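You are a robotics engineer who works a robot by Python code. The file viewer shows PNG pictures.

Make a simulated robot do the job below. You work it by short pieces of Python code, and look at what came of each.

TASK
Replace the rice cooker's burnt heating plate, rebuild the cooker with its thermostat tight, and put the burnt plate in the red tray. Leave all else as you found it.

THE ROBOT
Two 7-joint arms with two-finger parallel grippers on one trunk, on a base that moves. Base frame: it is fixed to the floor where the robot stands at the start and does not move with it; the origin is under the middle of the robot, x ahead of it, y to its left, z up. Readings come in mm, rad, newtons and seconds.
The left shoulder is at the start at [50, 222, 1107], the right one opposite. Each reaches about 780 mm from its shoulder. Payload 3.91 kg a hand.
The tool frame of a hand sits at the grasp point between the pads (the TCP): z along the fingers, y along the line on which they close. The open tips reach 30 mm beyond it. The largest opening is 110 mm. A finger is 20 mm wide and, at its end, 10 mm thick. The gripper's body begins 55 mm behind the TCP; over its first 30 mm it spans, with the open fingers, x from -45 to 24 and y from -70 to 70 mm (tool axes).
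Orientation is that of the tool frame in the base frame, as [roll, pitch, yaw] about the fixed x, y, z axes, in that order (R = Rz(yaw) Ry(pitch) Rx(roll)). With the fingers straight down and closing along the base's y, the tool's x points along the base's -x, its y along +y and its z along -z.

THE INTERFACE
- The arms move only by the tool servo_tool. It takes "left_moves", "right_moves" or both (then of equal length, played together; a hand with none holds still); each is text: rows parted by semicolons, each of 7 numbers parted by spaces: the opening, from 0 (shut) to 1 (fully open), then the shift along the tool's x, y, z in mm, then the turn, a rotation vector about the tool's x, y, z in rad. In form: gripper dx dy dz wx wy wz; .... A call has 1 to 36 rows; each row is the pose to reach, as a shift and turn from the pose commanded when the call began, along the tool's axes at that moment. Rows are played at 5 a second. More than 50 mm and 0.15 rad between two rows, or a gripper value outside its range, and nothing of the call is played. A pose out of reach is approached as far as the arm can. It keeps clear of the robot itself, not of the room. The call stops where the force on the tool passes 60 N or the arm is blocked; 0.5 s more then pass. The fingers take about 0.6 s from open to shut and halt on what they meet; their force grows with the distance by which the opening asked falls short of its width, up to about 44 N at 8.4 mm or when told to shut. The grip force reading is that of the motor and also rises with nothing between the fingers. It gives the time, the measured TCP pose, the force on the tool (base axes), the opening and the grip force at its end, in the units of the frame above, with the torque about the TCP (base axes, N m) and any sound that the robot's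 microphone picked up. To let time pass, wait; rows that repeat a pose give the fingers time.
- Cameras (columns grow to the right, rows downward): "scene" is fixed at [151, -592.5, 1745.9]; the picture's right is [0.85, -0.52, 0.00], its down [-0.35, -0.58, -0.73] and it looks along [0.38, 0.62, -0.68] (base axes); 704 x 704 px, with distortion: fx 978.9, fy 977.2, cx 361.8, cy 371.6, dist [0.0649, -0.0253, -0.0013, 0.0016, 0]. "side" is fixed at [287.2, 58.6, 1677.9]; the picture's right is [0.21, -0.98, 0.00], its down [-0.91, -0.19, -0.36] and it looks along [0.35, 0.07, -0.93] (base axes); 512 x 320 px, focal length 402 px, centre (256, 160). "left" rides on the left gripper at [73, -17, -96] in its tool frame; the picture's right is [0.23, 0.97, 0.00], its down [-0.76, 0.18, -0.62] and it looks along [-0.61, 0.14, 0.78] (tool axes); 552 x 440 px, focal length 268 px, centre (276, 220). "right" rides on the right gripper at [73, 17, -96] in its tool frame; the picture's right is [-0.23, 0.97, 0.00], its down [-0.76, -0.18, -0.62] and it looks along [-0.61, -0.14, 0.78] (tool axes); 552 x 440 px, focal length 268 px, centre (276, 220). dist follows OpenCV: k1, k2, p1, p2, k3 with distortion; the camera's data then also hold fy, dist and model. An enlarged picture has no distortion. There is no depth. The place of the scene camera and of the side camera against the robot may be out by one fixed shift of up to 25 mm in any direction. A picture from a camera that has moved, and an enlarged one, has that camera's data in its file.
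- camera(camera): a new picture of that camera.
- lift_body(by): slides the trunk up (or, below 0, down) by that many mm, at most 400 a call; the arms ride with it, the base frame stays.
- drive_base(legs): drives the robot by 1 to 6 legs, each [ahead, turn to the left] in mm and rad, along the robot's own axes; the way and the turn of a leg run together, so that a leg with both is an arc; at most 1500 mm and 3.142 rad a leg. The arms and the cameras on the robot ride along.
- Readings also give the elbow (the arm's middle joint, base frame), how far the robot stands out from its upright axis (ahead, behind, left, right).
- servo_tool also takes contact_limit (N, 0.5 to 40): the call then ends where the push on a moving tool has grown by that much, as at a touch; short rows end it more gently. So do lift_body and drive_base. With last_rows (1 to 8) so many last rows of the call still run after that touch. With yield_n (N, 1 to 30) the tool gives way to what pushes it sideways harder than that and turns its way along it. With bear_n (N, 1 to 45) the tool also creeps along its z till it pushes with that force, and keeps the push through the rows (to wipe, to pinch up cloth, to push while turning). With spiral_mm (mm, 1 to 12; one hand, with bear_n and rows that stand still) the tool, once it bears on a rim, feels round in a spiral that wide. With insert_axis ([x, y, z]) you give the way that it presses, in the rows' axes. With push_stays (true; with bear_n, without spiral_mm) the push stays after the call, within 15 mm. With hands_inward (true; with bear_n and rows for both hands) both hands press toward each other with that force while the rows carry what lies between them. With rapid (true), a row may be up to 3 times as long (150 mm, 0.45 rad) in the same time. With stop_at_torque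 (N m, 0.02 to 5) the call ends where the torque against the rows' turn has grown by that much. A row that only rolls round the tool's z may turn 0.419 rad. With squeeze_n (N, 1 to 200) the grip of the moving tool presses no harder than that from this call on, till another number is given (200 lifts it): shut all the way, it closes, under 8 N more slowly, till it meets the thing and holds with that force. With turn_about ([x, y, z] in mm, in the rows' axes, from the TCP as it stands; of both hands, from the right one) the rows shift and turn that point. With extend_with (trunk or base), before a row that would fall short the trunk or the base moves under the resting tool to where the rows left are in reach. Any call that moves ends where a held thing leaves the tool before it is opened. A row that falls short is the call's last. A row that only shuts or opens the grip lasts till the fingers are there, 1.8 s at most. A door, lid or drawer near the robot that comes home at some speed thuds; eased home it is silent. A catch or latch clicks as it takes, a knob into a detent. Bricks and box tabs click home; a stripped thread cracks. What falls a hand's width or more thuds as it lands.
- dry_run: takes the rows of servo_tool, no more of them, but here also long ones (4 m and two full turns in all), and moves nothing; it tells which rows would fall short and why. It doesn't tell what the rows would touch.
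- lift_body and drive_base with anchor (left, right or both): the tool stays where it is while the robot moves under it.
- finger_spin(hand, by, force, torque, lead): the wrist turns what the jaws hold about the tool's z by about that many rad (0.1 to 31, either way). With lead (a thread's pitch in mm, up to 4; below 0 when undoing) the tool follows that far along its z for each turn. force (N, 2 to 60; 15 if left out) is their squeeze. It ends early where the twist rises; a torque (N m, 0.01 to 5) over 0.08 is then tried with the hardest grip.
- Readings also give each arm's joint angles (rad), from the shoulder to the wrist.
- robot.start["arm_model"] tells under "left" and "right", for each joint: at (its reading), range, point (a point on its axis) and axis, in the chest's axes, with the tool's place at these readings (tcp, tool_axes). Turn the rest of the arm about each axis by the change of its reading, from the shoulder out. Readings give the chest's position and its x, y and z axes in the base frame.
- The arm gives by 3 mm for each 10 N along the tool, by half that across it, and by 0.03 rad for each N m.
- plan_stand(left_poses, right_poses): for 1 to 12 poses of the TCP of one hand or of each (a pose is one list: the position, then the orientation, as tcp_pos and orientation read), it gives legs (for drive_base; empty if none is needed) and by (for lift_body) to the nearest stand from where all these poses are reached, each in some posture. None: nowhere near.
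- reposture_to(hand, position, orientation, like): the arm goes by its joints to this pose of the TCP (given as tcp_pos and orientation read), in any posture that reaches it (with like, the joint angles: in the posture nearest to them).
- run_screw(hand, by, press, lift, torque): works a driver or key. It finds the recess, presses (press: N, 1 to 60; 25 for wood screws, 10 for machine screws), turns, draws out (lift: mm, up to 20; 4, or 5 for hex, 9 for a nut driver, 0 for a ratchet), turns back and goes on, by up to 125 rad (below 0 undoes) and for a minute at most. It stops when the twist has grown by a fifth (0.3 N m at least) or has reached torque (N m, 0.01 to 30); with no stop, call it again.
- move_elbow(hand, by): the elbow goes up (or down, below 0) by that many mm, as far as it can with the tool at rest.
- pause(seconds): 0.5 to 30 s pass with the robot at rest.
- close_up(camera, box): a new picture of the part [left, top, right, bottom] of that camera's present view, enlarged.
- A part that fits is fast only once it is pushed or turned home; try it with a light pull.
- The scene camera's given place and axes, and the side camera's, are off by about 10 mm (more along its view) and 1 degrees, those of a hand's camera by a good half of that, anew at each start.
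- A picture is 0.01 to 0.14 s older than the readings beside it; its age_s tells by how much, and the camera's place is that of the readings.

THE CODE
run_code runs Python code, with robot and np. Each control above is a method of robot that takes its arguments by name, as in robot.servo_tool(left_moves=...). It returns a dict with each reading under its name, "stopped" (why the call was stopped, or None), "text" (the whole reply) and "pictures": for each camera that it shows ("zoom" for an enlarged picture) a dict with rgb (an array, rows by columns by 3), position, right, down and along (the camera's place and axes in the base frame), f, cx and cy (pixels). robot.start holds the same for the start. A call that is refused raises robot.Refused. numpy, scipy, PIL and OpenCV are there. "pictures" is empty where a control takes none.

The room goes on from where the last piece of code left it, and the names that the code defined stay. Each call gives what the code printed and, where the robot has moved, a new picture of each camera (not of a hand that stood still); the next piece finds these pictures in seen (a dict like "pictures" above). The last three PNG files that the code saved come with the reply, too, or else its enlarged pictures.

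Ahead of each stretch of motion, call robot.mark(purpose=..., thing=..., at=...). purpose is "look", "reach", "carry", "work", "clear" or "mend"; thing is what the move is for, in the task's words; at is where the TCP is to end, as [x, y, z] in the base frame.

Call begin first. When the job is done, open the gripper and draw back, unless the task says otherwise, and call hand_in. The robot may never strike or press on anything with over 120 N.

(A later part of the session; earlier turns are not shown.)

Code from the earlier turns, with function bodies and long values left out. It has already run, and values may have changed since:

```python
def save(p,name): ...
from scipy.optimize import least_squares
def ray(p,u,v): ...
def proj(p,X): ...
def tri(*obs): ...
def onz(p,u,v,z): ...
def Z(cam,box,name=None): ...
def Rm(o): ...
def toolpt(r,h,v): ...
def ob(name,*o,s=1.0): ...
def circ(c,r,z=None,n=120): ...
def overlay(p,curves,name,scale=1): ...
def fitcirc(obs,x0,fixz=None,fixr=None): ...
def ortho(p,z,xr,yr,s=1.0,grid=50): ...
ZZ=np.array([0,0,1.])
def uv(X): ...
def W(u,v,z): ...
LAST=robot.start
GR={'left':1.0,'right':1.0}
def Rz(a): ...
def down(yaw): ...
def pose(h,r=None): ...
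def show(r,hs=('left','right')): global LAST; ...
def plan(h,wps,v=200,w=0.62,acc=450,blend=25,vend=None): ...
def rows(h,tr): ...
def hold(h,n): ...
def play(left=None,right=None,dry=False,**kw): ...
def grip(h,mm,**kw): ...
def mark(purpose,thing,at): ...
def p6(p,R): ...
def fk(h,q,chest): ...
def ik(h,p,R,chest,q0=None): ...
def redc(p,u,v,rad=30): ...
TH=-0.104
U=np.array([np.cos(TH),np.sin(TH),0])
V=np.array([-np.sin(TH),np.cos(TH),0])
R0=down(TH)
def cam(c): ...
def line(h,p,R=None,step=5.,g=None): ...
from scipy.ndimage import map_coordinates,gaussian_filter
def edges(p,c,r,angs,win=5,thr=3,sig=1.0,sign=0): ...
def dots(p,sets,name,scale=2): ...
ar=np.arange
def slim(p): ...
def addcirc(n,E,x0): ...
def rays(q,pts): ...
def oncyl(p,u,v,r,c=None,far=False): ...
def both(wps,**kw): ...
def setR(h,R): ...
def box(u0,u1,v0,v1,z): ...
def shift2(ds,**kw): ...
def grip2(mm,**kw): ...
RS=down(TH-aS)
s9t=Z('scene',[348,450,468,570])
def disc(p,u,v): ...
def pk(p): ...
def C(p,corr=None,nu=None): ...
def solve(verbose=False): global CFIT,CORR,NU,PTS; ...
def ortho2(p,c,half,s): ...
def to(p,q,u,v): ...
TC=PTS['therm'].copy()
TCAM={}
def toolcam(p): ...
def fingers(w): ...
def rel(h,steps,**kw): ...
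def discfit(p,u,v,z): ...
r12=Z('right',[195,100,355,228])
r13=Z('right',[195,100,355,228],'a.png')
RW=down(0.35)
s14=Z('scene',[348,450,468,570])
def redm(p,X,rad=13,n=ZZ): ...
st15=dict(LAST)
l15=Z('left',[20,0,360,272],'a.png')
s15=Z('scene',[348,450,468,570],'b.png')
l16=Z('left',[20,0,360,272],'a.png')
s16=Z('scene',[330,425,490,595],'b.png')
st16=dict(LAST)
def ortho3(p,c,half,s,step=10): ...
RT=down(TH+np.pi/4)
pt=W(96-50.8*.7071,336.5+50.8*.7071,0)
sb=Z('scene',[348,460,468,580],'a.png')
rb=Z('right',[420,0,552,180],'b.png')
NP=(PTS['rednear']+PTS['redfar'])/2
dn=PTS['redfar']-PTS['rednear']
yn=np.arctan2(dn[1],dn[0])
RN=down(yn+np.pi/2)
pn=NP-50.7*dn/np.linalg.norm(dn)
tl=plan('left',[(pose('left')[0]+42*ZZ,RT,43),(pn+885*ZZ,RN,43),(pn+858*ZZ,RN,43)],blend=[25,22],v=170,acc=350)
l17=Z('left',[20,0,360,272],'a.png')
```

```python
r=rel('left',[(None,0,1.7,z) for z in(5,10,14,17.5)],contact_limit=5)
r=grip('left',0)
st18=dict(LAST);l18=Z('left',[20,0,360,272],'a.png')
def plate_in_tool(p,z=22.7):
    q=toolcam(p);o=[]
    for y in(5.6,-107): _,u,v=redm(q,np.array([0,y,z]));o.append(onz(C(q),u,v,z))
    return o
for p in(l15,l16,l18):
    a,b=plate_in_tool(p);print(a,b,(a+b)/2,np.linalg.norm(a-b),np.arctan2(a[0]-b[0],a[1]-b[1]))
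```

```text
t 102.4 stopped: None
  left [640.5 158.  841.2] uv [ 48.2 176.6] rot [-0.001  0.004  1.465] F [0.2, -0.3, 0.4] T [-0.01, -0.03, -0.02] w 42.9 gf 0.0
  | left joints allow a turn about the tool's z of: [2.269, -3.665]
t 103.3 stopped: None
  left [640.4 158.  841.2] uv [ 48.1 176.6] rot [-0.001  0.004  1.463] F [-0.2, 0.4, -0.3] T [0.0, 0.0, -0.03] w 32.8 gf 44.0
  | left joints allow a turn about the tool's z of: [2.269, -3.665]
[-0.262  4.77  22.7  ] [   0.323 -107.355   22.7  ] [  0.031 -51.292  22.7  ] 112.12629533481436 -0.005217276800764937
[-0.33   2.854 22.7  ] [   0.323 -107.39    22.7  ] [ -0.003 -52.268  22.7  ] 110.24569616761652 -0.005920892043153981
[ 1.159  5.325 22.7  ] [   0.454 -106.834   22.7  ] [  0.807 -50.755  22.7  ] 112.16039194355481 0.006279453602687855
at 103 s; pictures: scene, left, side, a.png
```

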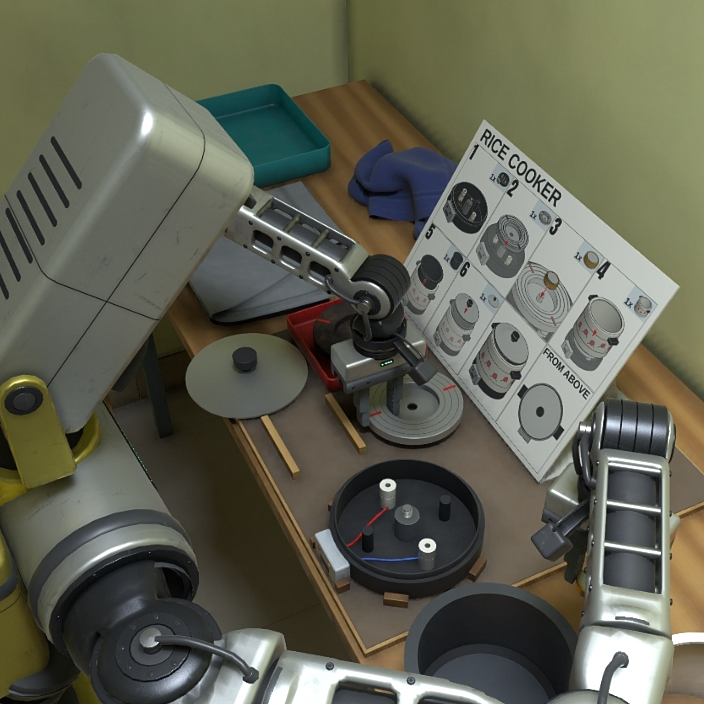

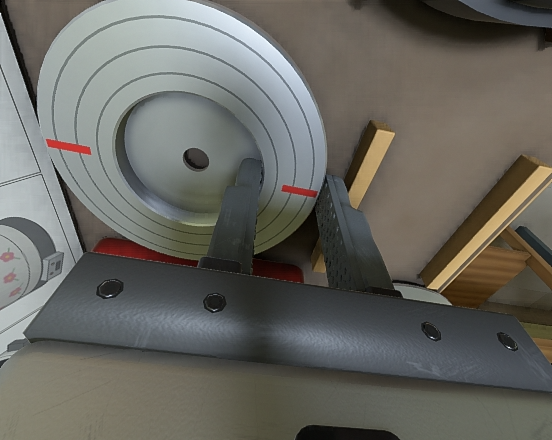

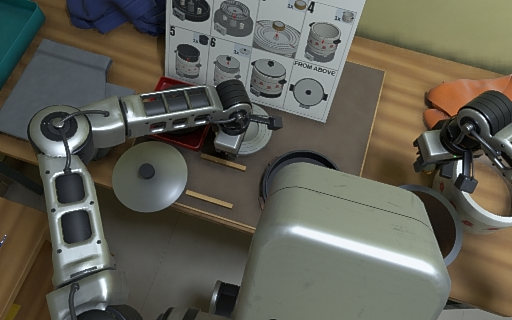

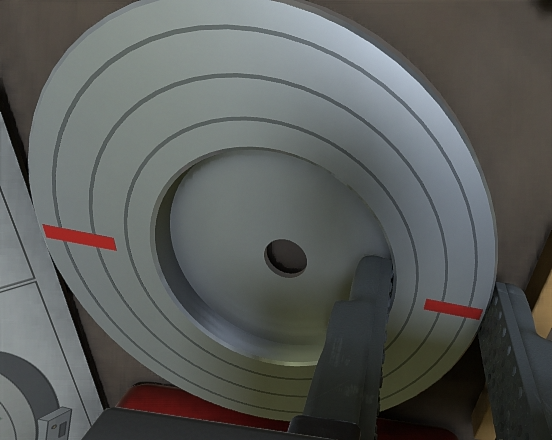

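```python
setR('left',RN)
ph=W(0.6,50.7,0);RP=down(TH)
tl=plan('left',[(pose('left')[0]+64*ZZ,RN,None),(ph+905*ZZ,RP,None),(ph+888*ZZ,RP,None)],blend=[25,14],v=150,acc=300)
play(tl,dry=True)
mark('carry','new heating plate',ph+867.5*ZZ)
r=play(tl)
st19=dict(LAST);l19=Z('left',[20,0,360,272],'a.png');s19=Z('scene',[330,425,490,595],'b.png');r19=Z('right',[420,0,552,180],'c.png')
```

```text
rows 19 every row is in reach
t 107.5 stopped: None
  left [581.9  36.9 887.5] uv [ 2.4 50.1] rot [-0.001 -0.003 -0.103] F [0.2, -0.1, -4.0] T [0.23, -0.02, -0.02] w 32.8 gf 44.3
  | left joints allow a turn about the tool's z of: [1.047, -4.887]
at 108 s; pictures: scene, left, side, a.png, b.png, c.png
```

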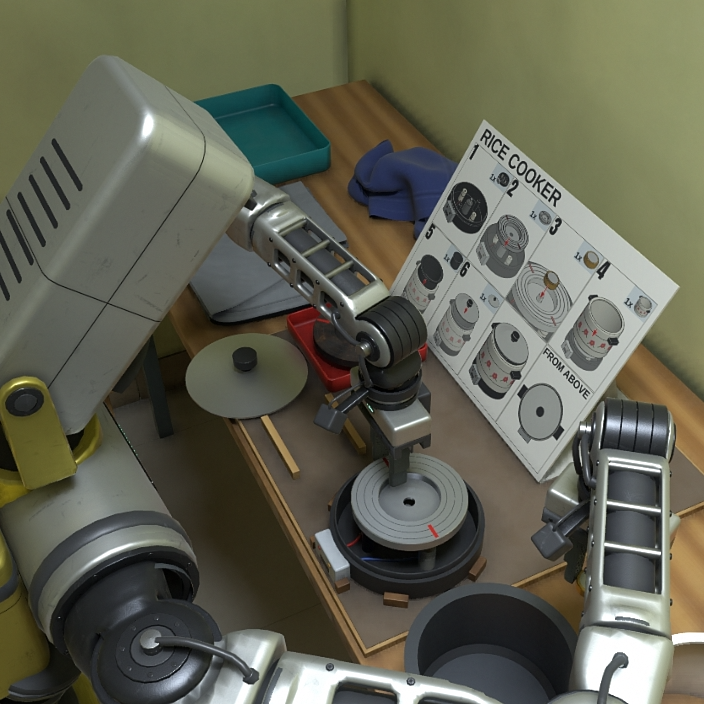

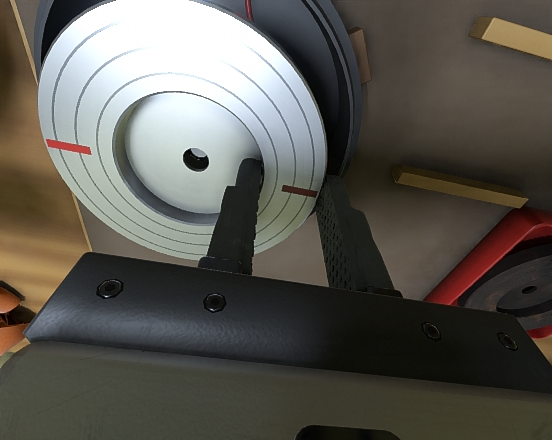

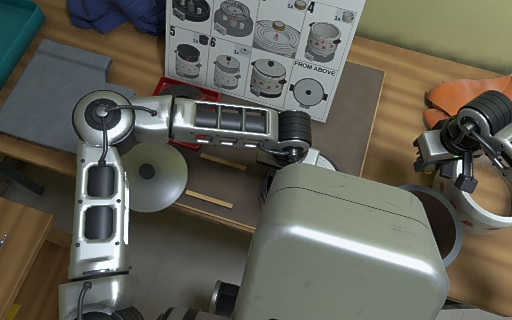

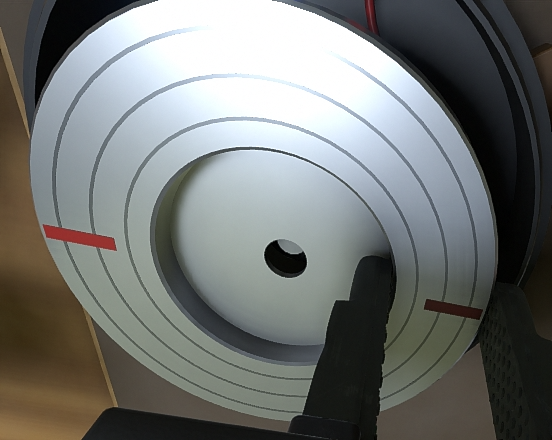

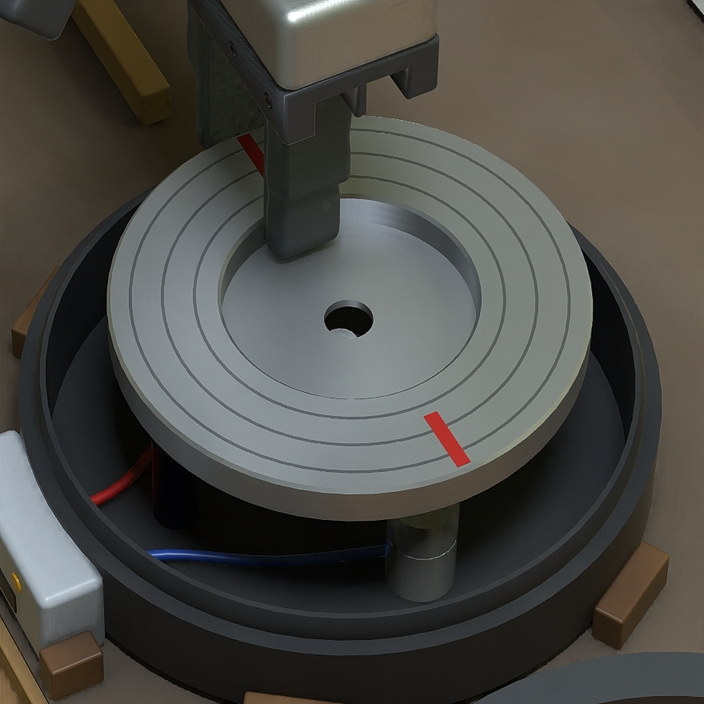

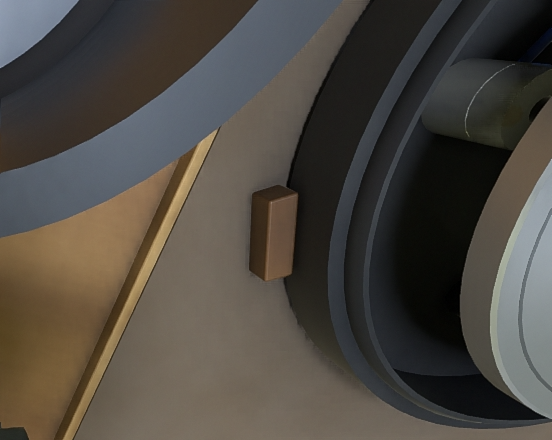

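```python
def best(h,s,p):
    a=np.array(s[h+'_tcp_pos']);b=fk(h,s[h+'_joint angles'],np.array(s['chest position']))[0]
    R=np.c_[p['right'],p['down'],p['along']]@TCAM[h][1].T;c=p['position']-R@TCAM[h][0]
    return (a+b+c)/3
for s,p in((st15,l15),(st16,l16),(st19,l19)): print(uv(best('left',s,p)))
def grooves(p,c,r,angs,win=4):
    im=gaussian_filter(p['rgb'].astype(float).mean(2),1.0);q=C(p);out=[];H,Wd=im.shape
    for a in np.radians(angs):
        s=np.arange(-win,win+.01,.05);xy=proj(q,np.array(c)+(r+s)[:,None]*(np.cos(a)*U+np.sin(a)*V))
        if xy.min()<1 or xy[:,0].max()>Wd-2 or xy[:,1].max()>H-2: continue
        pr=map_coordinates(im,[xy[:,1],xy[:,0]],order=3,prefilter=False);pr=pr-np.polyval(np.polyfit(s,pr,1),s);i=pr.argmin()
        if 3<i<len(s)-4 and pr[i]<-4: out.append(tuple(xy[i]))
    return out
def newplate(ps,pr_,z,c0=(1,0)):
    c=W(*c0,z);an=np.r_[ar(-75,60,8),ar(130,255,8)]
    Es=grooves(ps,c,52.4,an);x,e=fitcirc([(ps,Es)],[*c,52.4],fixz=z);cc=np.r_[x[:2],z]
    _,u,v=redm(ps,W(c0[0],-56.4,z));m=onz(C(ps),u,v,z)
    print('scene centre',uv(cc),'r',x[3],e.std().round(2),'mark',uv(m),'yaw',np.arctan2((m-cc)@U,-(m-cc)@V).round(4))
    if pr_ is not None:
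        Er=grooves(pr_,cc,61.3,ar(-80,0,4),3);Es=grooves(ps,cc,61.3,an,3)
        x,e=fitcirc([(ps,Es),(pr_,Er)],[*cc,61.3]);print('stereo',uv(x[:3]),x[3],len(Er),e.std().round(2))
print('post',uv(onz(C(sb),571,232,830.5)),uv(onz(C(rb),532,328.5,830.5)))
newplate(s19,r19,845+best('left',st19,l19)[2]-best('left',st15,l15)[2])
for p,z in((s14,845),(s15,845),(s16,868.7)):
    _,u,v=redm(p,W(0,-56.4,z));print('old mark',uv(onz(C(p),u,v,z)))
print('hole old',uv(onz(C(s16),342.5,311.5,857.7)),'new',uv(onz(C(s19),348.5,319,853.8)))
```

```text
[ -0.1  51.5 867.7]
[ -0.4  50.6 891.6]
[  1.3  51.  887.3]
post [ 51.7  -0.2 830.5] [ 50.6  -0.6 830.5]
scene centre [  1.9  -0.3 864.6] r 52.3 0.1 mark [  2.3 -56.4 864.6] yaw 0.0083
stereo [  0.7  -2.5 867.6] 61.1 13 0.14
old mark [ -0.1 -56.7 845. ]
old mark [ -0.1 -56.4 845. ]
old mark [ -0.3 -56.9 868.7]
hole old [  0.   -0.4 857.7] new [  1.8  -0.8 853.8]
at 108 s; pictures: none, as the robot has not moved
```

```python
r=rel('left',[(None,1.7,.5,z) for z in(2,5,8,11,14,17,20,23)],contact_limit=6)
st20=dict(LAST);l20=Z('left',[20,0,360,272],'a.png');s20=Z('scene',[348,450,468,570],'b.png');r20=Z('right',[420,0,552,180],'c.png')
print(uv(best('left',st20,l20)))
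newplate(s20,r20,845+best('left',st20,l20)[2]-867.7,(0,0))
```

```text
t 109.9 stopped: stopped in row 8 (left hand): the force on the tool changed by as much as was asked; the commanded pose now lies on the row's line, as far along as the tool got
  left [579.4  38.1 869.3] uv [-0.2 51. ] rot [-0.001 -0.003 -0.103] F [-0.1, -0.3, -2.6] T [0.19, 0.02, 0.0] w 32.8 gf 44.1
  | left joints allow a turn about the tool's z of: [1.047, -4.887]
  | stopped in row 8 (left hand): the force on the tool changed by as much as was asked; the commanded pose now lies on the row's line, as far along as the tool got
[ -0.8  51.6 868.5]
scene centre [  0.1   0.3 845.8] r 52.4 0.08 mark [  0.5 -55.9 845.8] yaw 0.0074
stereo [ -1.2  -2.2 849.2] 61.1 20 0.16
at 110 s; pictures: scene, left, side, a.png, b.png, c.png
```

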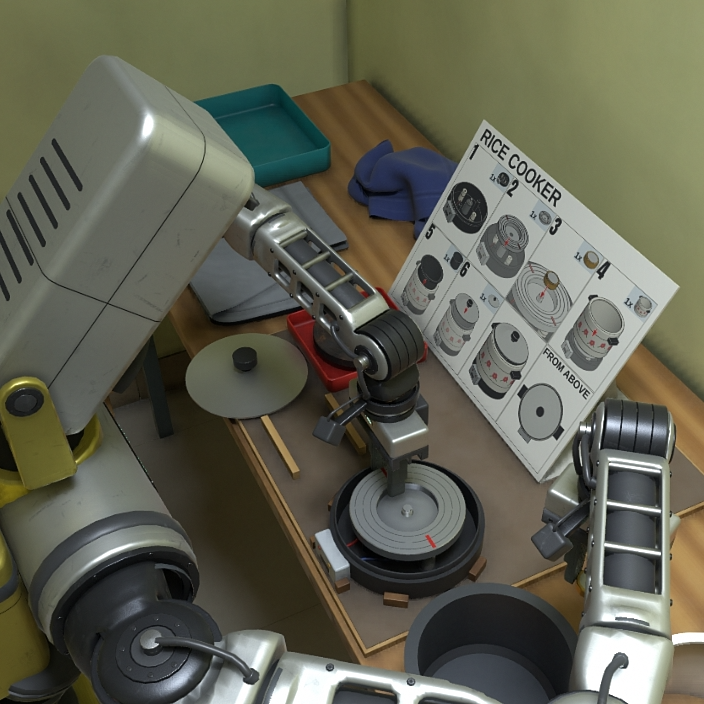

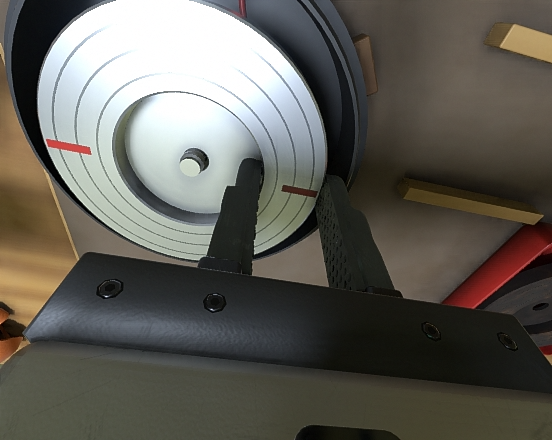

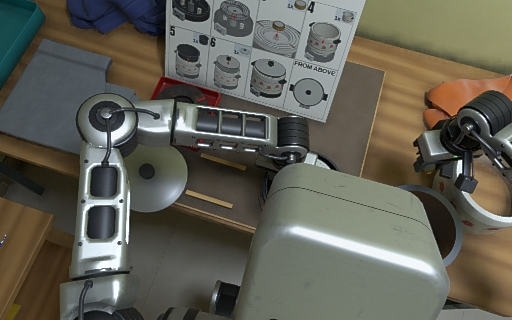

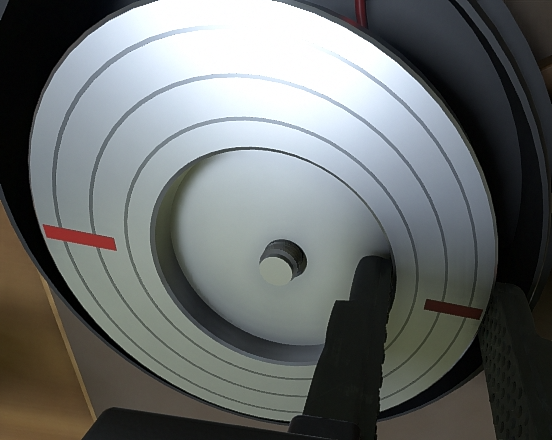

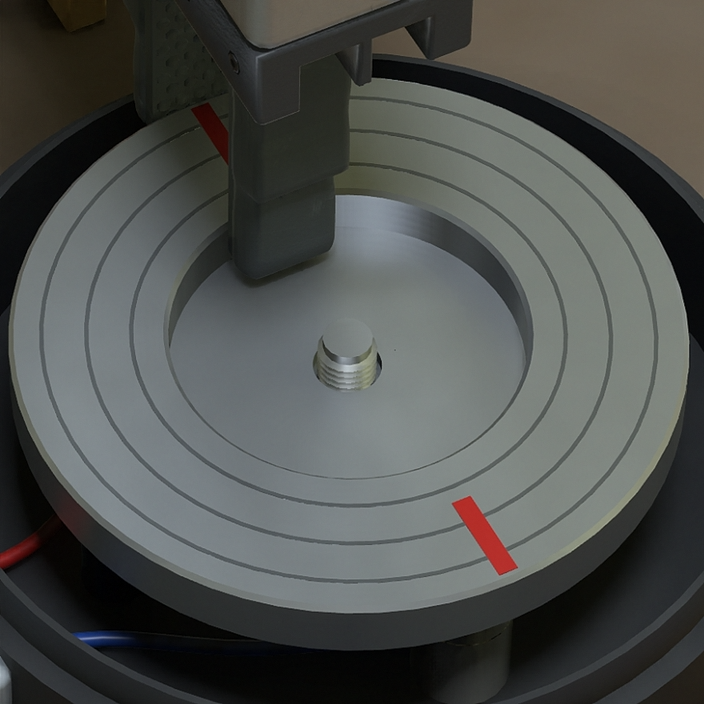

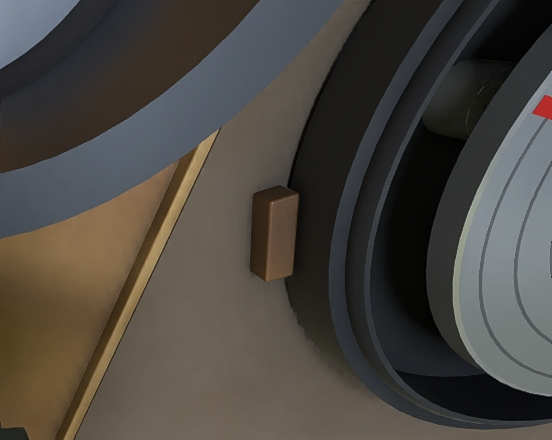

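```python
mark('work','new heating plate',ph+867*ZZ)
r=rel('left',[(None,0,0,2),(None,0,0,4),(None,0,0,4)])
s21=Z('scene',[348,450,468,570]);newplate(s21,None,845,(0,0))
mark('clear','new heating plate',W(0,185,998))
r=grip('left',43)
s22=Z('scene',[348,450,468,570],'b.png');r22=Z('right',[420,0,552,180],'c.png');newplate(s22,None,845,(0,0))
```

```text
t 110.5 stopped: None
  left [579.3  38.1 869.3] uv [-0.3 51. ] rot [-0.003 -0.005 -0.103] F [1.1, 1.2, 5.3] T [0.24, 0.09, -0.03] w 32.8 gf 43.9
  | left joints allow a turn about the tool's z of: [1.047, -4.887]
scene centre [  0.3   0.8 845. ] r 52.4 0.11 mark [  0.8 -55.4 845. ] yaw 0.0088
t 111.5 stopped: None
  left [579.4  38.3 869.5] uv [-0.2 51.2] rot [-0.001 -0.003 -0.103] F [0.0, 0.6, 0.1] T [-0.01, 0.0, -0.01] w 42.7 gf 0.0
  | left joints allow a turn about the tool's z of: [1.047, -4.887]
scene centre [  0.1   0.6 845. ] r 52.4 0.05 mark [  0.4 -55.7 845. ] yaw 0.0065
at 112 s; pictures: scene, left, side, b.png, c.png
```

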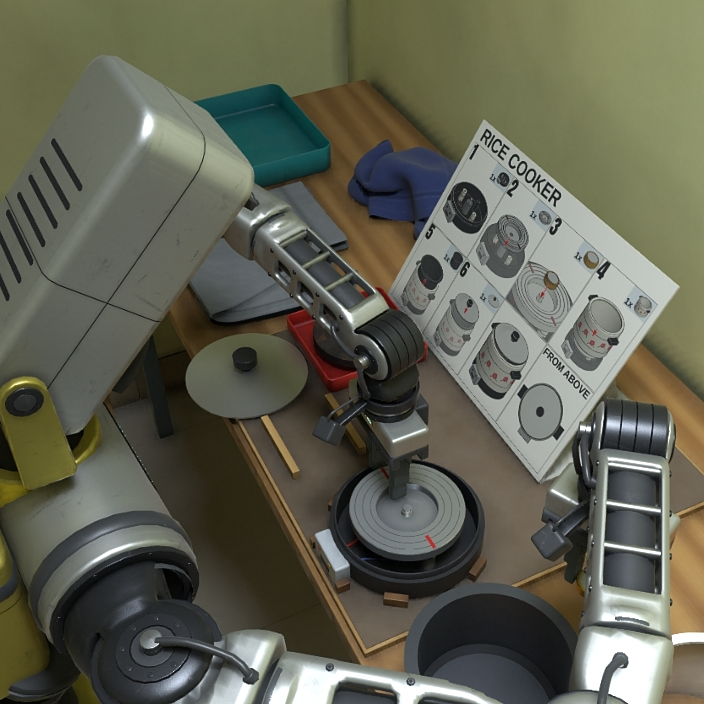

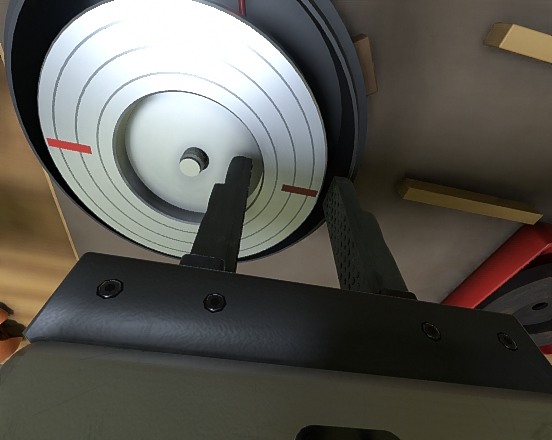

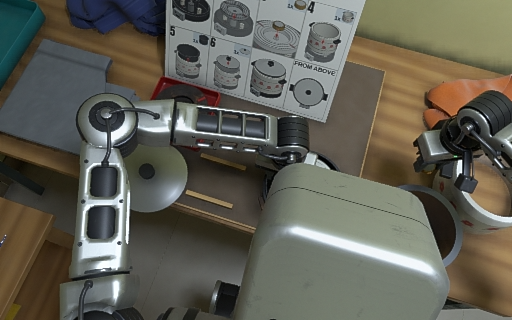

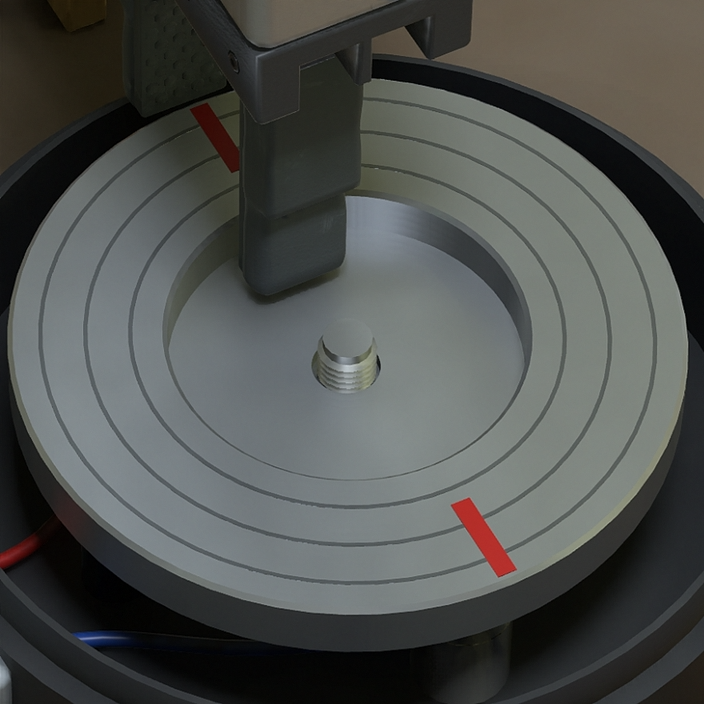

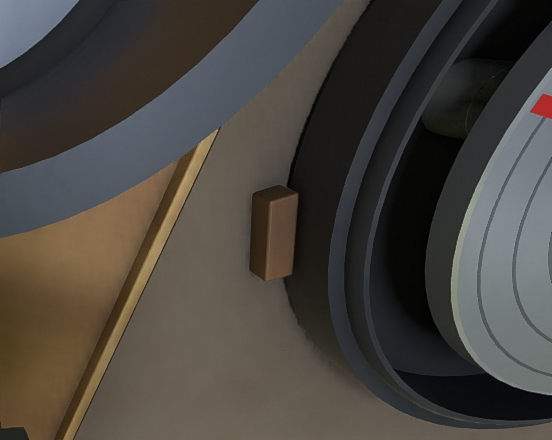

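```python
setR('left',R0);setR('right',pose('right')[1])
tl=plan('left',[(pose('left')[0]+55*ZZ,R0,43),(W(0,185,1000),R0,38)],blend=30,v=170)
tr=plan('right',[(W(0,0,935),RW,None),(W(0,0,883),RW,None)],blend=32,v=150,acc=300)
tr=hold('right',2)+tr
play(tl,tr,dry=True)
print(min(np.linalg.norm((a[0]-b[0])[:2]) for a,b in zip(tl+[tl[-1]]*20,tr)))
mark('carry','thermostat',W(0,0,872))
r=play(tl,tr)
st23=dict(LAST);r23=Z('right',[195,100,355,228],'a.png');l23=Z('left',[0,0,150,120],'b.png');s23=Z('scene',[348,450,468,570],'c.png');R23=cam('right')
```

```text
rows 15 every row is in reach
185.0
t 114.8 stopped: None
  left [593.7 172.  995.3] uv [  0.2 185.7] rot [-0.003  0.    -0.103] F [0.3, 1.0, 0.0] T [0.02, 0.0, -0.02] w 39.8 gf 0.0
  right [575.1 -10.3 883.1] uv [0.6 2.4] rot [0.001 0.001 0.347] F [-0.2, -0.6, -0.9] T [0.02, 0.01, -0.02] w 30.9 gf 16.5
  | left joints allow a turn about the tool's z of: [0.873, -5.411]
  | right joints allow a turn about the tool's z of: [5.061, -0.873]
at 115 s; pictures: scene, right, left, side, a.png, b.png, c.png
```

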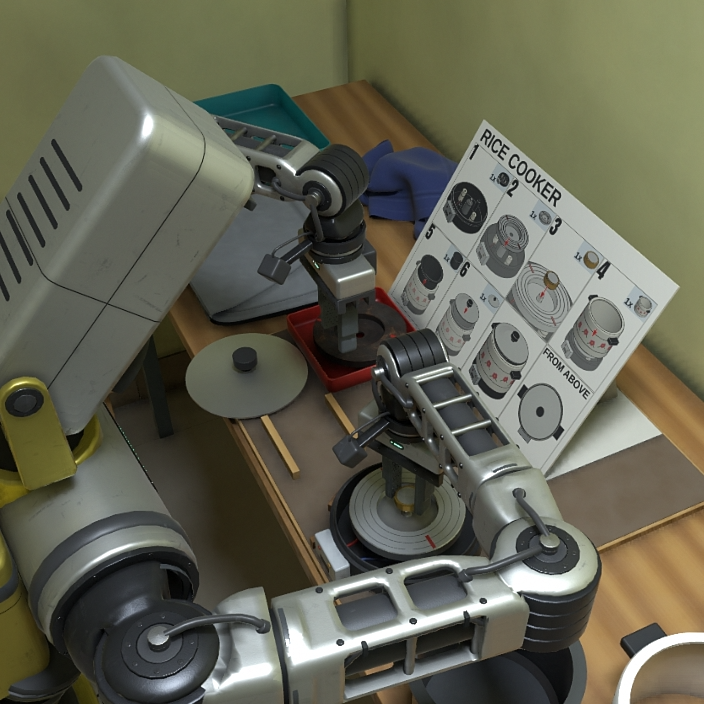

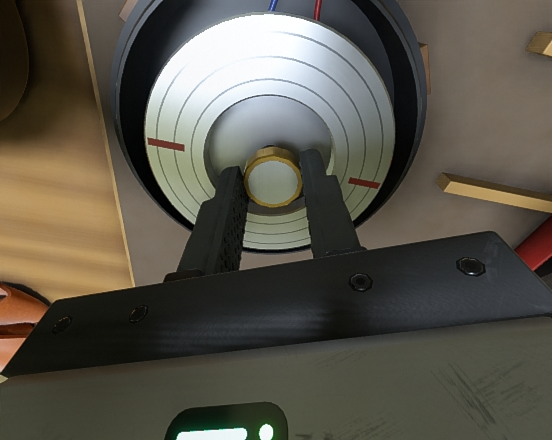

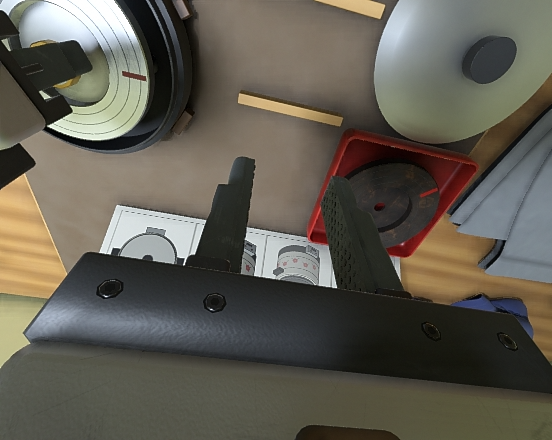

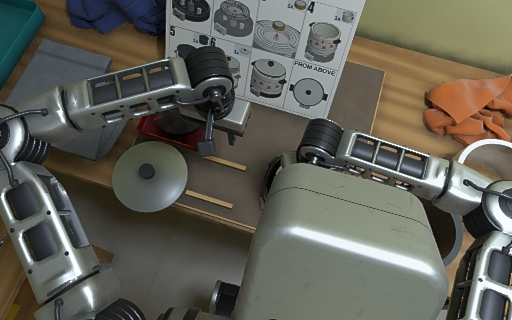

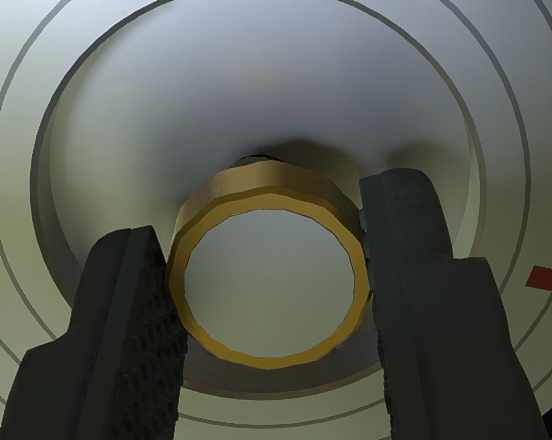

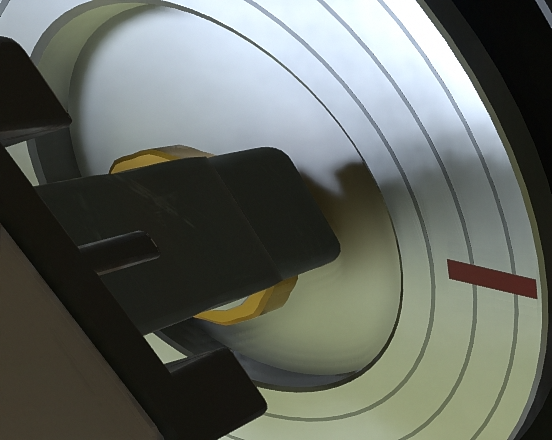

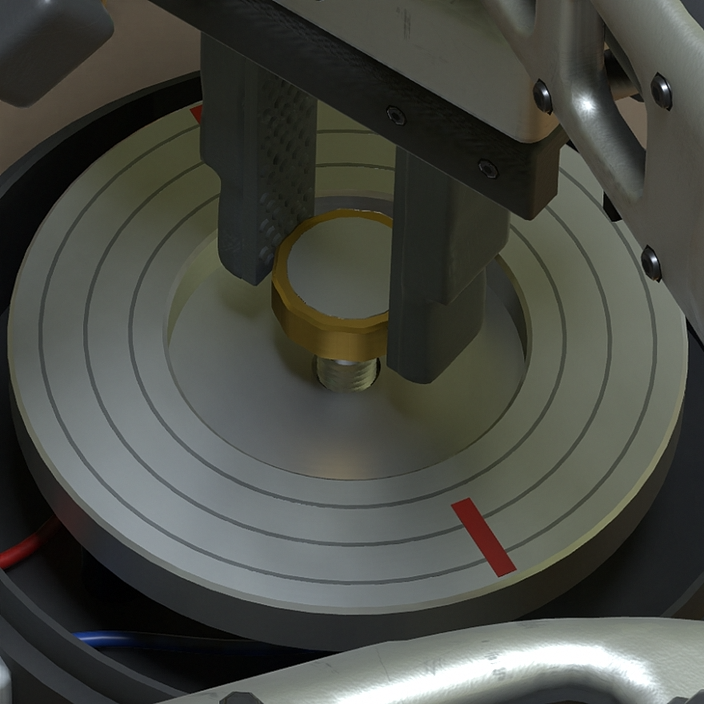

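```python
def worldcam(p,h):
    """hand picture placed by the TCP reading"""
    q=dict(p);t,R=pose(h);q['position']=t+R@TCAM[h][0];q['right'],q['down'],q['along']=(R@TCAM[h][1]).T;return q
q=worldcam(R23,'right');pr,Rr=pose('right')
E=grooves(q,W(0,1,845),52.4,np.r_[ar(130,285,8),ar(10,35,8)]);x,e=fitcirc([(q,E)],[*W(0,0,845),52.4],fixr=52.4);print('plate',uv(x[:3]),e.std())
x2,e=fitcirc([(q,E)],[*W(0,0,845),52.4],fixz=845);print('plate',uv(x2[:3]),x2[3],e.std())
ct=pr+Rr@[0.3,0.3,21.5];E=edges(worldcam(r23,'right'),ct,13,ar(0,360,12),7);x,e=fitcirc([(worldcam(r23,'right'),E)],[*ct,13],fixr=13);print('therm',uv(x[:3]),e.std())
E=edges(s23,ct,13,ar(30,240,10),7);x,e=fitcirc([(s23,E)],[*ct,13],fixz=ct[2]);print('scene therm',uv(x[:3]),x[3],e.std())
print(uv(best('right',st23,r23)))
```

```text
plate [ -1.5   0.1 844.9] 0.0632455532033676
plate [ -1.6   0.1 845. ] 52.3 0.0632455532033676
therm [  1.2   2.7 860. ] 0.06289320754704403
scene therm [  1.1   2.7 861.6] 13.2 0.8744267963770451
[  0.4   3.  882.8]
at 115 s; pictures: none, as the robot has not moved
```

```python
def chroma(p):
    im=p['rgb'].astype(float);c=np.clip(255*(im[...,0]-im[...,2])/(im[...,0]+im[...,2]+20),0,255);q=dict(p);q['rgb']=np.dstack([c]*3).astype(np.uint8);return q
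for p,c in((s9t,TC),(s23,W(2,3,860))):
    E=edges(chroma(p),c,13,ar(20,250,10),8,sign=1);x,e=fitcirc([(p,E)],[*c,13],fixz=c[2]);print('scene therm',uv(x[:3]),x[3],e.std())
for p in(r12,r13,r23):
    q=toolcam(p);c=np.array([0,0,22.]);uvp=proj(C(q),circ(c,13,n=30))
    E=edges(q,c,13,ar(0,360,12),9);x,e=fitcirc([(q,E)],[*c,13],fixr=13);print('in tool',x,e.std())
```

```text
scene therm [ -0.1  -0.  844.2] 13.0 0.05499613322031965
scene therm [  2.5   3.9 860. ] 13.1 0.056224167622059
in tool [-0.3 -0.1 22.5 13. ] 0.07370277311900889
in tool [-0.5 -0.  22.8 13. ] 0.0964284927869625
in tool [-0.6 -0.  23.  13. ] 0.07461009761866463
at 115 s; pictures: none, as the robot has not moved
```

```python
def wrel(h,ds,R=None,g=None,**kw):
    R=pose(h)[1] if R is None else R
    return rel(h,[(g,*(R.T@np.array(d))) for d in ds],**kw)
def thermoff():
    Rp=cam('right');s=Z('scene',[348,450,468,570],'c.png');q=worldcam(Rp,'right');pr,Rr=pose('right')
    E=grooves(q,W(0,1,845),52.4,np.r_[ar(130,285,8),ar(10,35,8)]);x,e=fitcirc([(q,E)],[*W(0,0,845),52.4],fixr=52.4)
    d=pr+Rr@[-.5,0,23]-x[:3];zt=845+d[2];print('hand offset',round(d@U+.1,1),round(d@V+.7,1),'top z',round(zt,1),e.std().round(2))
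    c=W(d@U,d@V+.7,zt);E=edges(chroma(s),c,13,ar(20,250,10),8,sign=1);x,e=fitcirc([(s,E)],[*c,13],fixz=zt);print('scene offset',uv(x[:3]),e.std().round(2))
d=-2.6*U-3.4*V
r=wrel('right',[d*.7-1.5*ZZ,d-4*ZZ])
thermoff()
```

```text
t 115.5 stopped: None
  right [571.2 -15.1 877.1] uv [-2.8 -2.7] rot [0.    0.003 0.347] F [-0.7, 0.2, -0.8] T [0.03, 0.0, 0.03] w 30.9 gf 16.5
  | right joints allow a turn about the tool's z of: [5.061, -0.873]
hand offset -1.0 -0.9 top z 856.6 0.85
scene offset [ -1.7  -1.4 856.6] 0.06
at 116 s; pictures: scene, right, side, c.png
```

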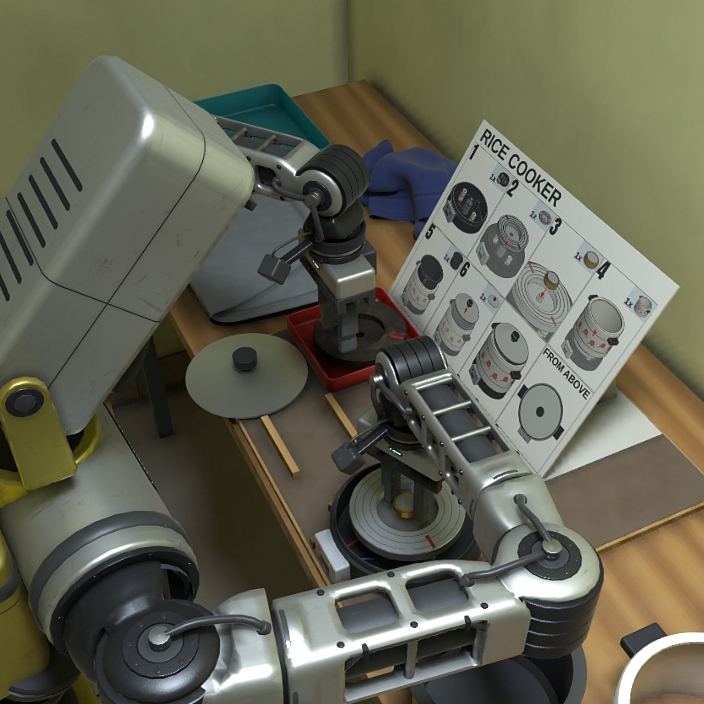

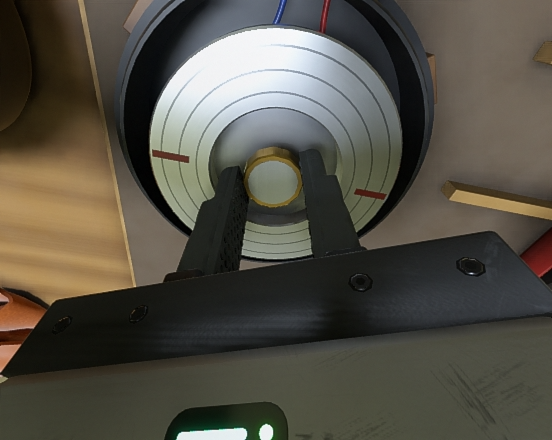

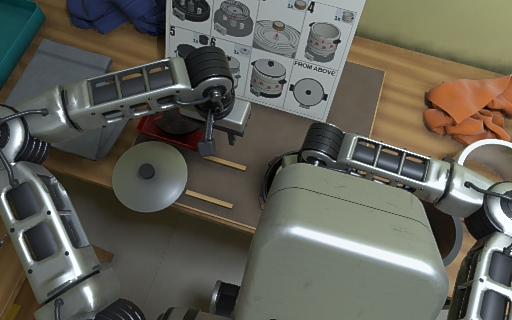

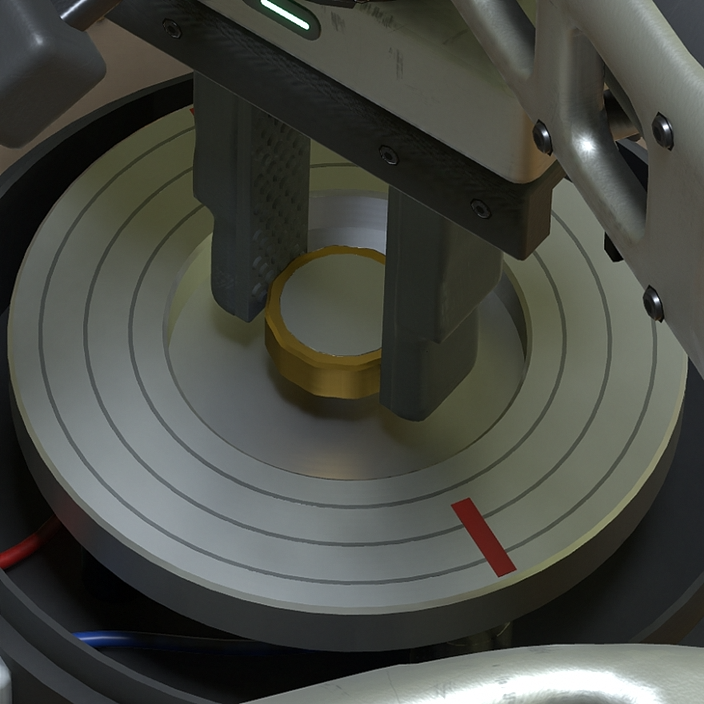

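```python
def fitcirc(obs,x0,fixz=None,fixr=None):
    rr=[ray(C(p),u,v) for p,pts in obs for u,v in pts]
    def f(x):
        z=x[2] if fixz is None else fixz; r=x[3] if fixr is None else fixr
        return [np.linalg.norm((o+d*(z-o[2])/d[2])[:2]-x[:2])-r for o,d in rr]+[1e-2*(x[2]-z),1e-2*(x[3]-r)]
    s=least_squares(f,np.array(x0,float),loss='soft_l1',f_scale=0.15);s=least_squares(f,s.x,loss='cauchy',f_scale=0.2);return s.x.round(1),np.round(s.fun[:-2],2)
thermoff()
d=0.8*U+0.5*V
r=wrel('right',[d-k*ZZ for k in(1.5,3,4.5,6,7.5,9)],contact_limit=4)
thermoff()
```

```text
hand offset -0.9 -0.7 top z 855.2 0.91
scene offset [ -1.1  -0.4 855.2] 0.06
t 117.2 stopped: stopped in row 6 (right hand): the force on the tool changed by as much as was asked; the commanded pose now lies on the row's line, as far along as the tool got
  right [572.1 -13.9 872.2] uv [-2.  -1.4] rot [0.    0.003 0.349] F [0.7, 0.1, 1.2] T [0.01, 0.02, 0.0] w 30.9 gf 16.2
  | right joints allow a turn about the tool's z of: [5.236, -0.873]
  | stopped in row 6 (right hand): the force on the tool changed by as much as was asked; the commanded pose now lies on the row's line, as far along as the tool got
hand offset 0.3 0.1 top z 848.8 0.04
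scene offset [ -0.1  -0.  848.8] 0.04
at 117 s; pictures: scene, right, side, c.png
```

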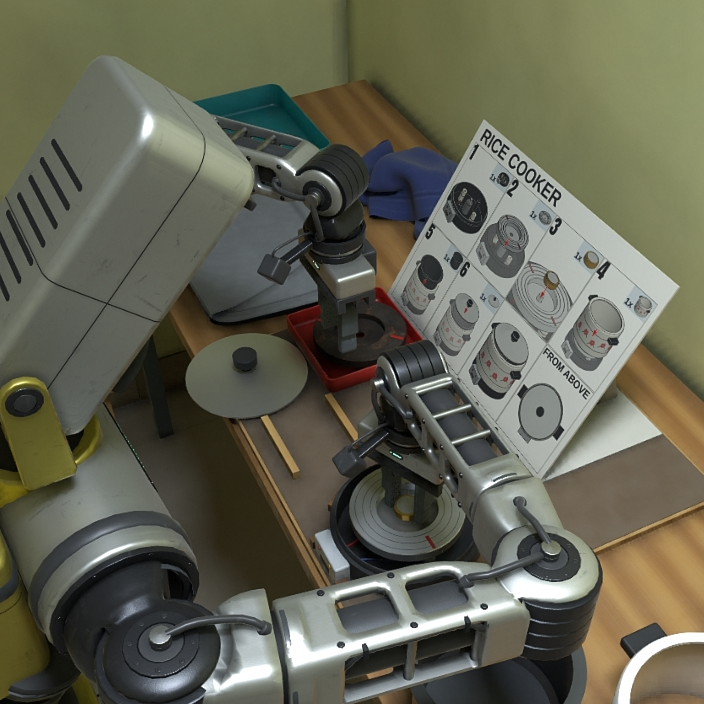

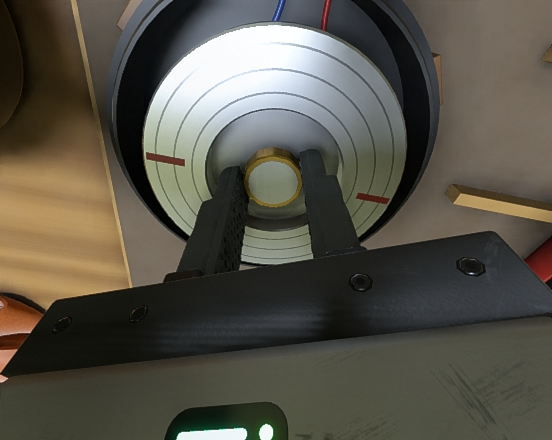

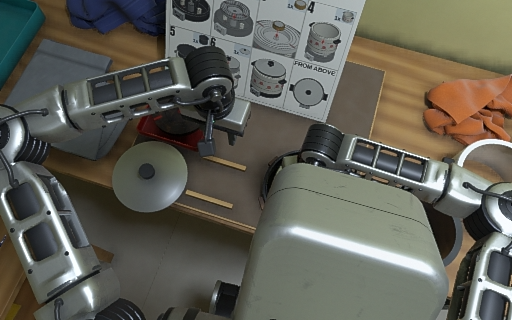

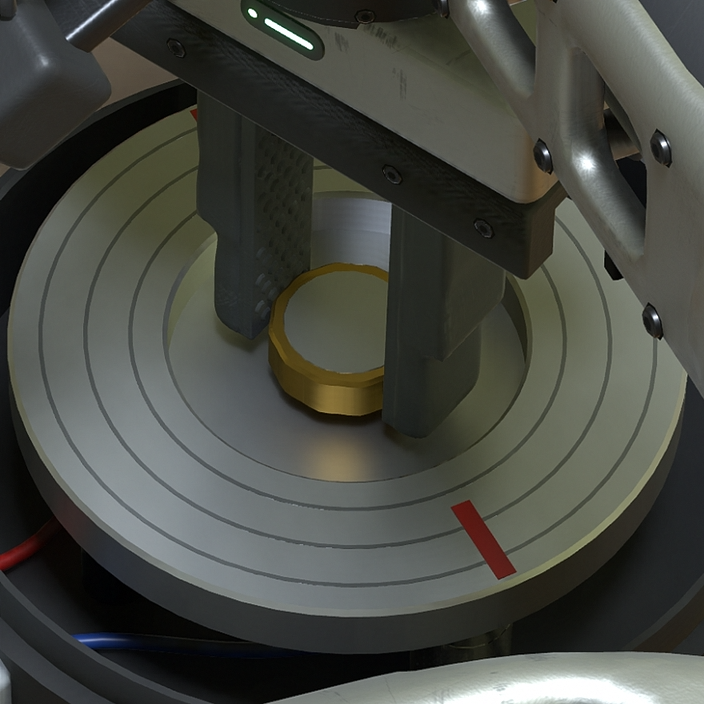

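```python
mark('work','thermostat',W(0,0,867))
r=show(robot.finger_spin(hand='right',by=27,force=20,torque=0.7,lead=1.75),('right',))
r24=Z('right',[195,100,355,228],'a.png');l24=Z('left',[0,0,150,120],'b.png');s24=Z('scene',[348,450,468,570],'c.png')
```

```text
t 166.2 stopped: the twist at the wrist rose to the torque asked for
  right [573.  -14.9 866.5] uv [-1.  -2.3] rot [ 0.008 -0.001 -1.358] F [0.6, 0.0, -0.1] T [-0.02, -0.03, -0.01] w 47.4 gf 0.1
  | fingers rolled: 19.46
  | strokes: 9
  | stopped: the twist at the wrist rose to the torque asked for
at 166 s; pictures: scene, right, side, a.png, b.png, c.png
```

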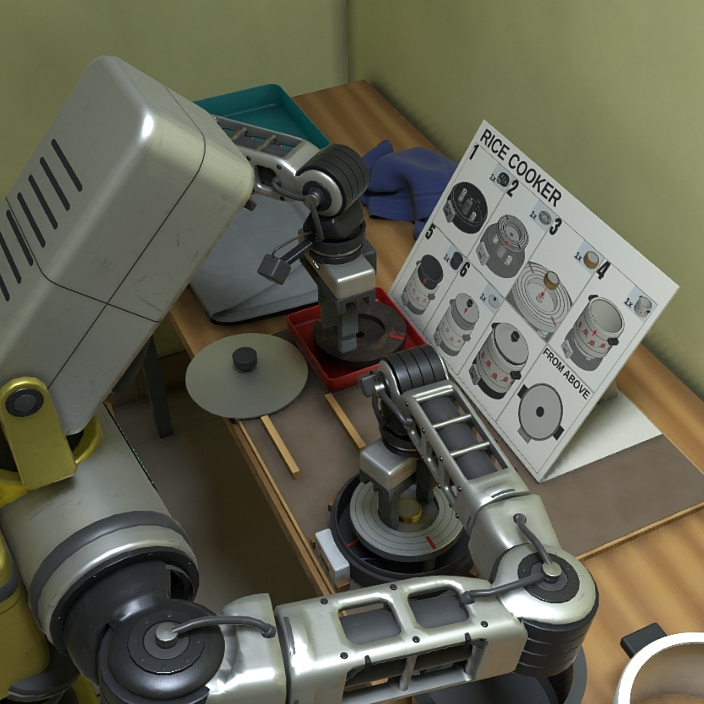

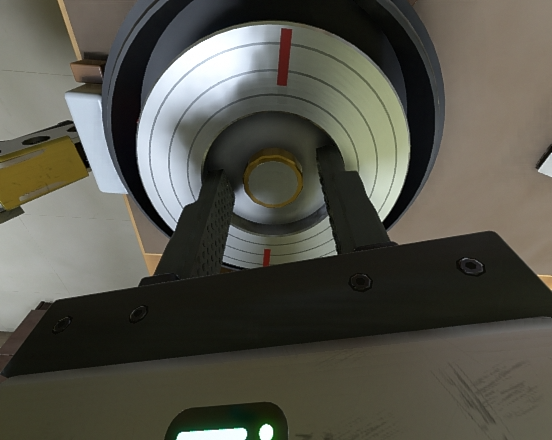

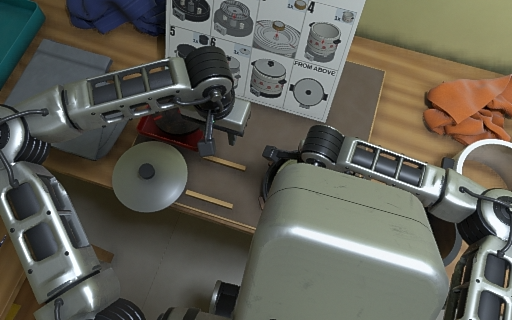

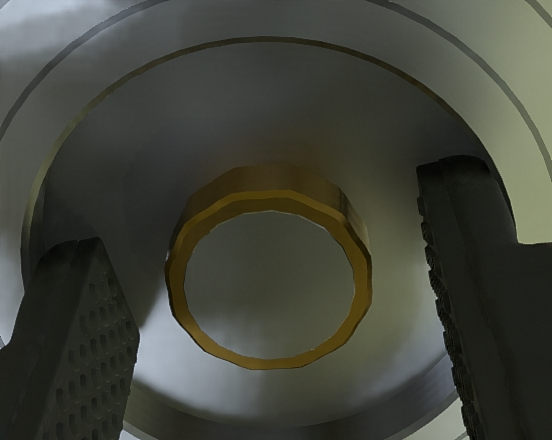

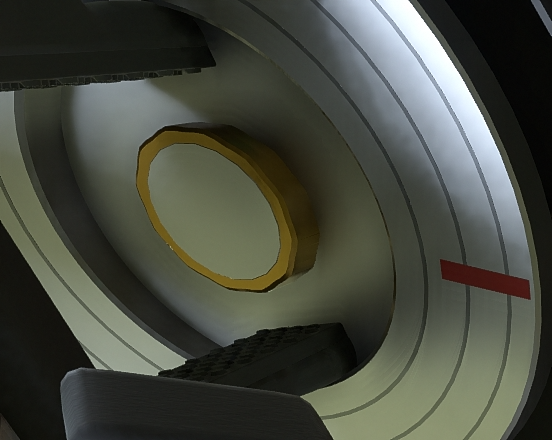

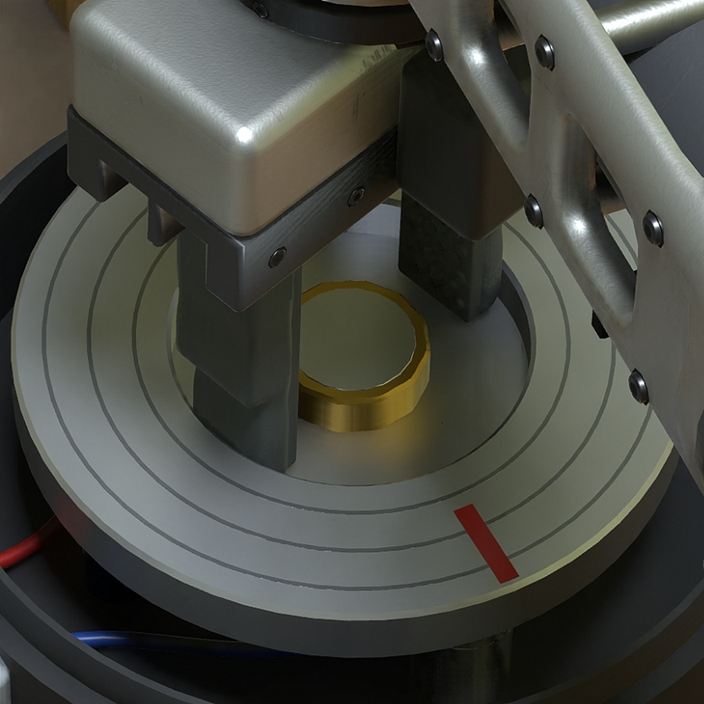

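```python
GR['right']=47.4/110
R24=worldcam(cam('right'),'right');r24w=worldcam(r24,'right');c=W(0.3,-1,844.3)
Et=[(p,edges(chroma(p),c,13,an,9,sign=1)) for p,an in((s24,ar(-150,110,10)),(l24,ar(0,360,12)),(r24w,ar(0,360,12)))]
Ep=[(p,grooves(p,W(0.3,-1,845),52.4,an,3)) for p,an in((s24,ar(-200,-10,8)),(l24,ar(20,150,8)),(R24,ar(-10,215,8)))]
x,e=fitcirc(Et,[*c,13]);print('therm',uv(x[:3]),x[3],e.std())
x,e=fitcirc(Ep,[*c,52.4]);print('plate',uv(x[:3]),x[3],e.std())
for a,b in zip(Et,Ep):
    print(a[0]['cam'],uv(fitcirc([a],[*c,13],fixz=844.3)[0][:3]),uv(fitcirc([b],[*c,52.4],fixz=845)[0][:3]))
```

```text
therm [ -0.   -0.6 843.8] 13.1 0.6810394131398104
plate [ -0.9  -1.6 846. ] 52.1 0.8453369479417989
scene [  0.1  -1.  844.3] [  0.1  -0.8 845. ]
left [ -0.7  -0.2 844.3] [ -0.8   0.2 845. ]
right [ -0.8  -2.5 844.3] [ -1.   -2.1 845. ]
at 166 s; pictures: none, as the robot has not moved
```

```python
ps=np.array([603.6,-468.6,0])
tr=plan('right',[(pose('right')[0]+95*ZZ,None,42),(ps+965*ZZ,RS,40),(ps+891.5*ZZ,RS,40)],blend=[50,28])
play(right=tr,dry=True)
mark('reach','cooker shell',ps+891.5*ZZ)
r=play(right=tr)
s25=Z('scene',[320,435,495,610],'a.png');R25=cam('right');l25=Z('left',[0,0,250,225])
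```

```text
rows 19 every row is in reach
t 170.5 stopped: None
  right [ 605.4 -468.4  891.2] uv [  78.3 -450. ] rot [ 0.004  0.005 -0.625] F [-0.3, 1.3, 0.5] T [0.01, 0.0, 0.0] w 42.0 gf 0.1
  | right joints allow a turn about the tool's z of: [5.236, -0.524]
at 170 s; pictures: scene, right, side, a.png
```

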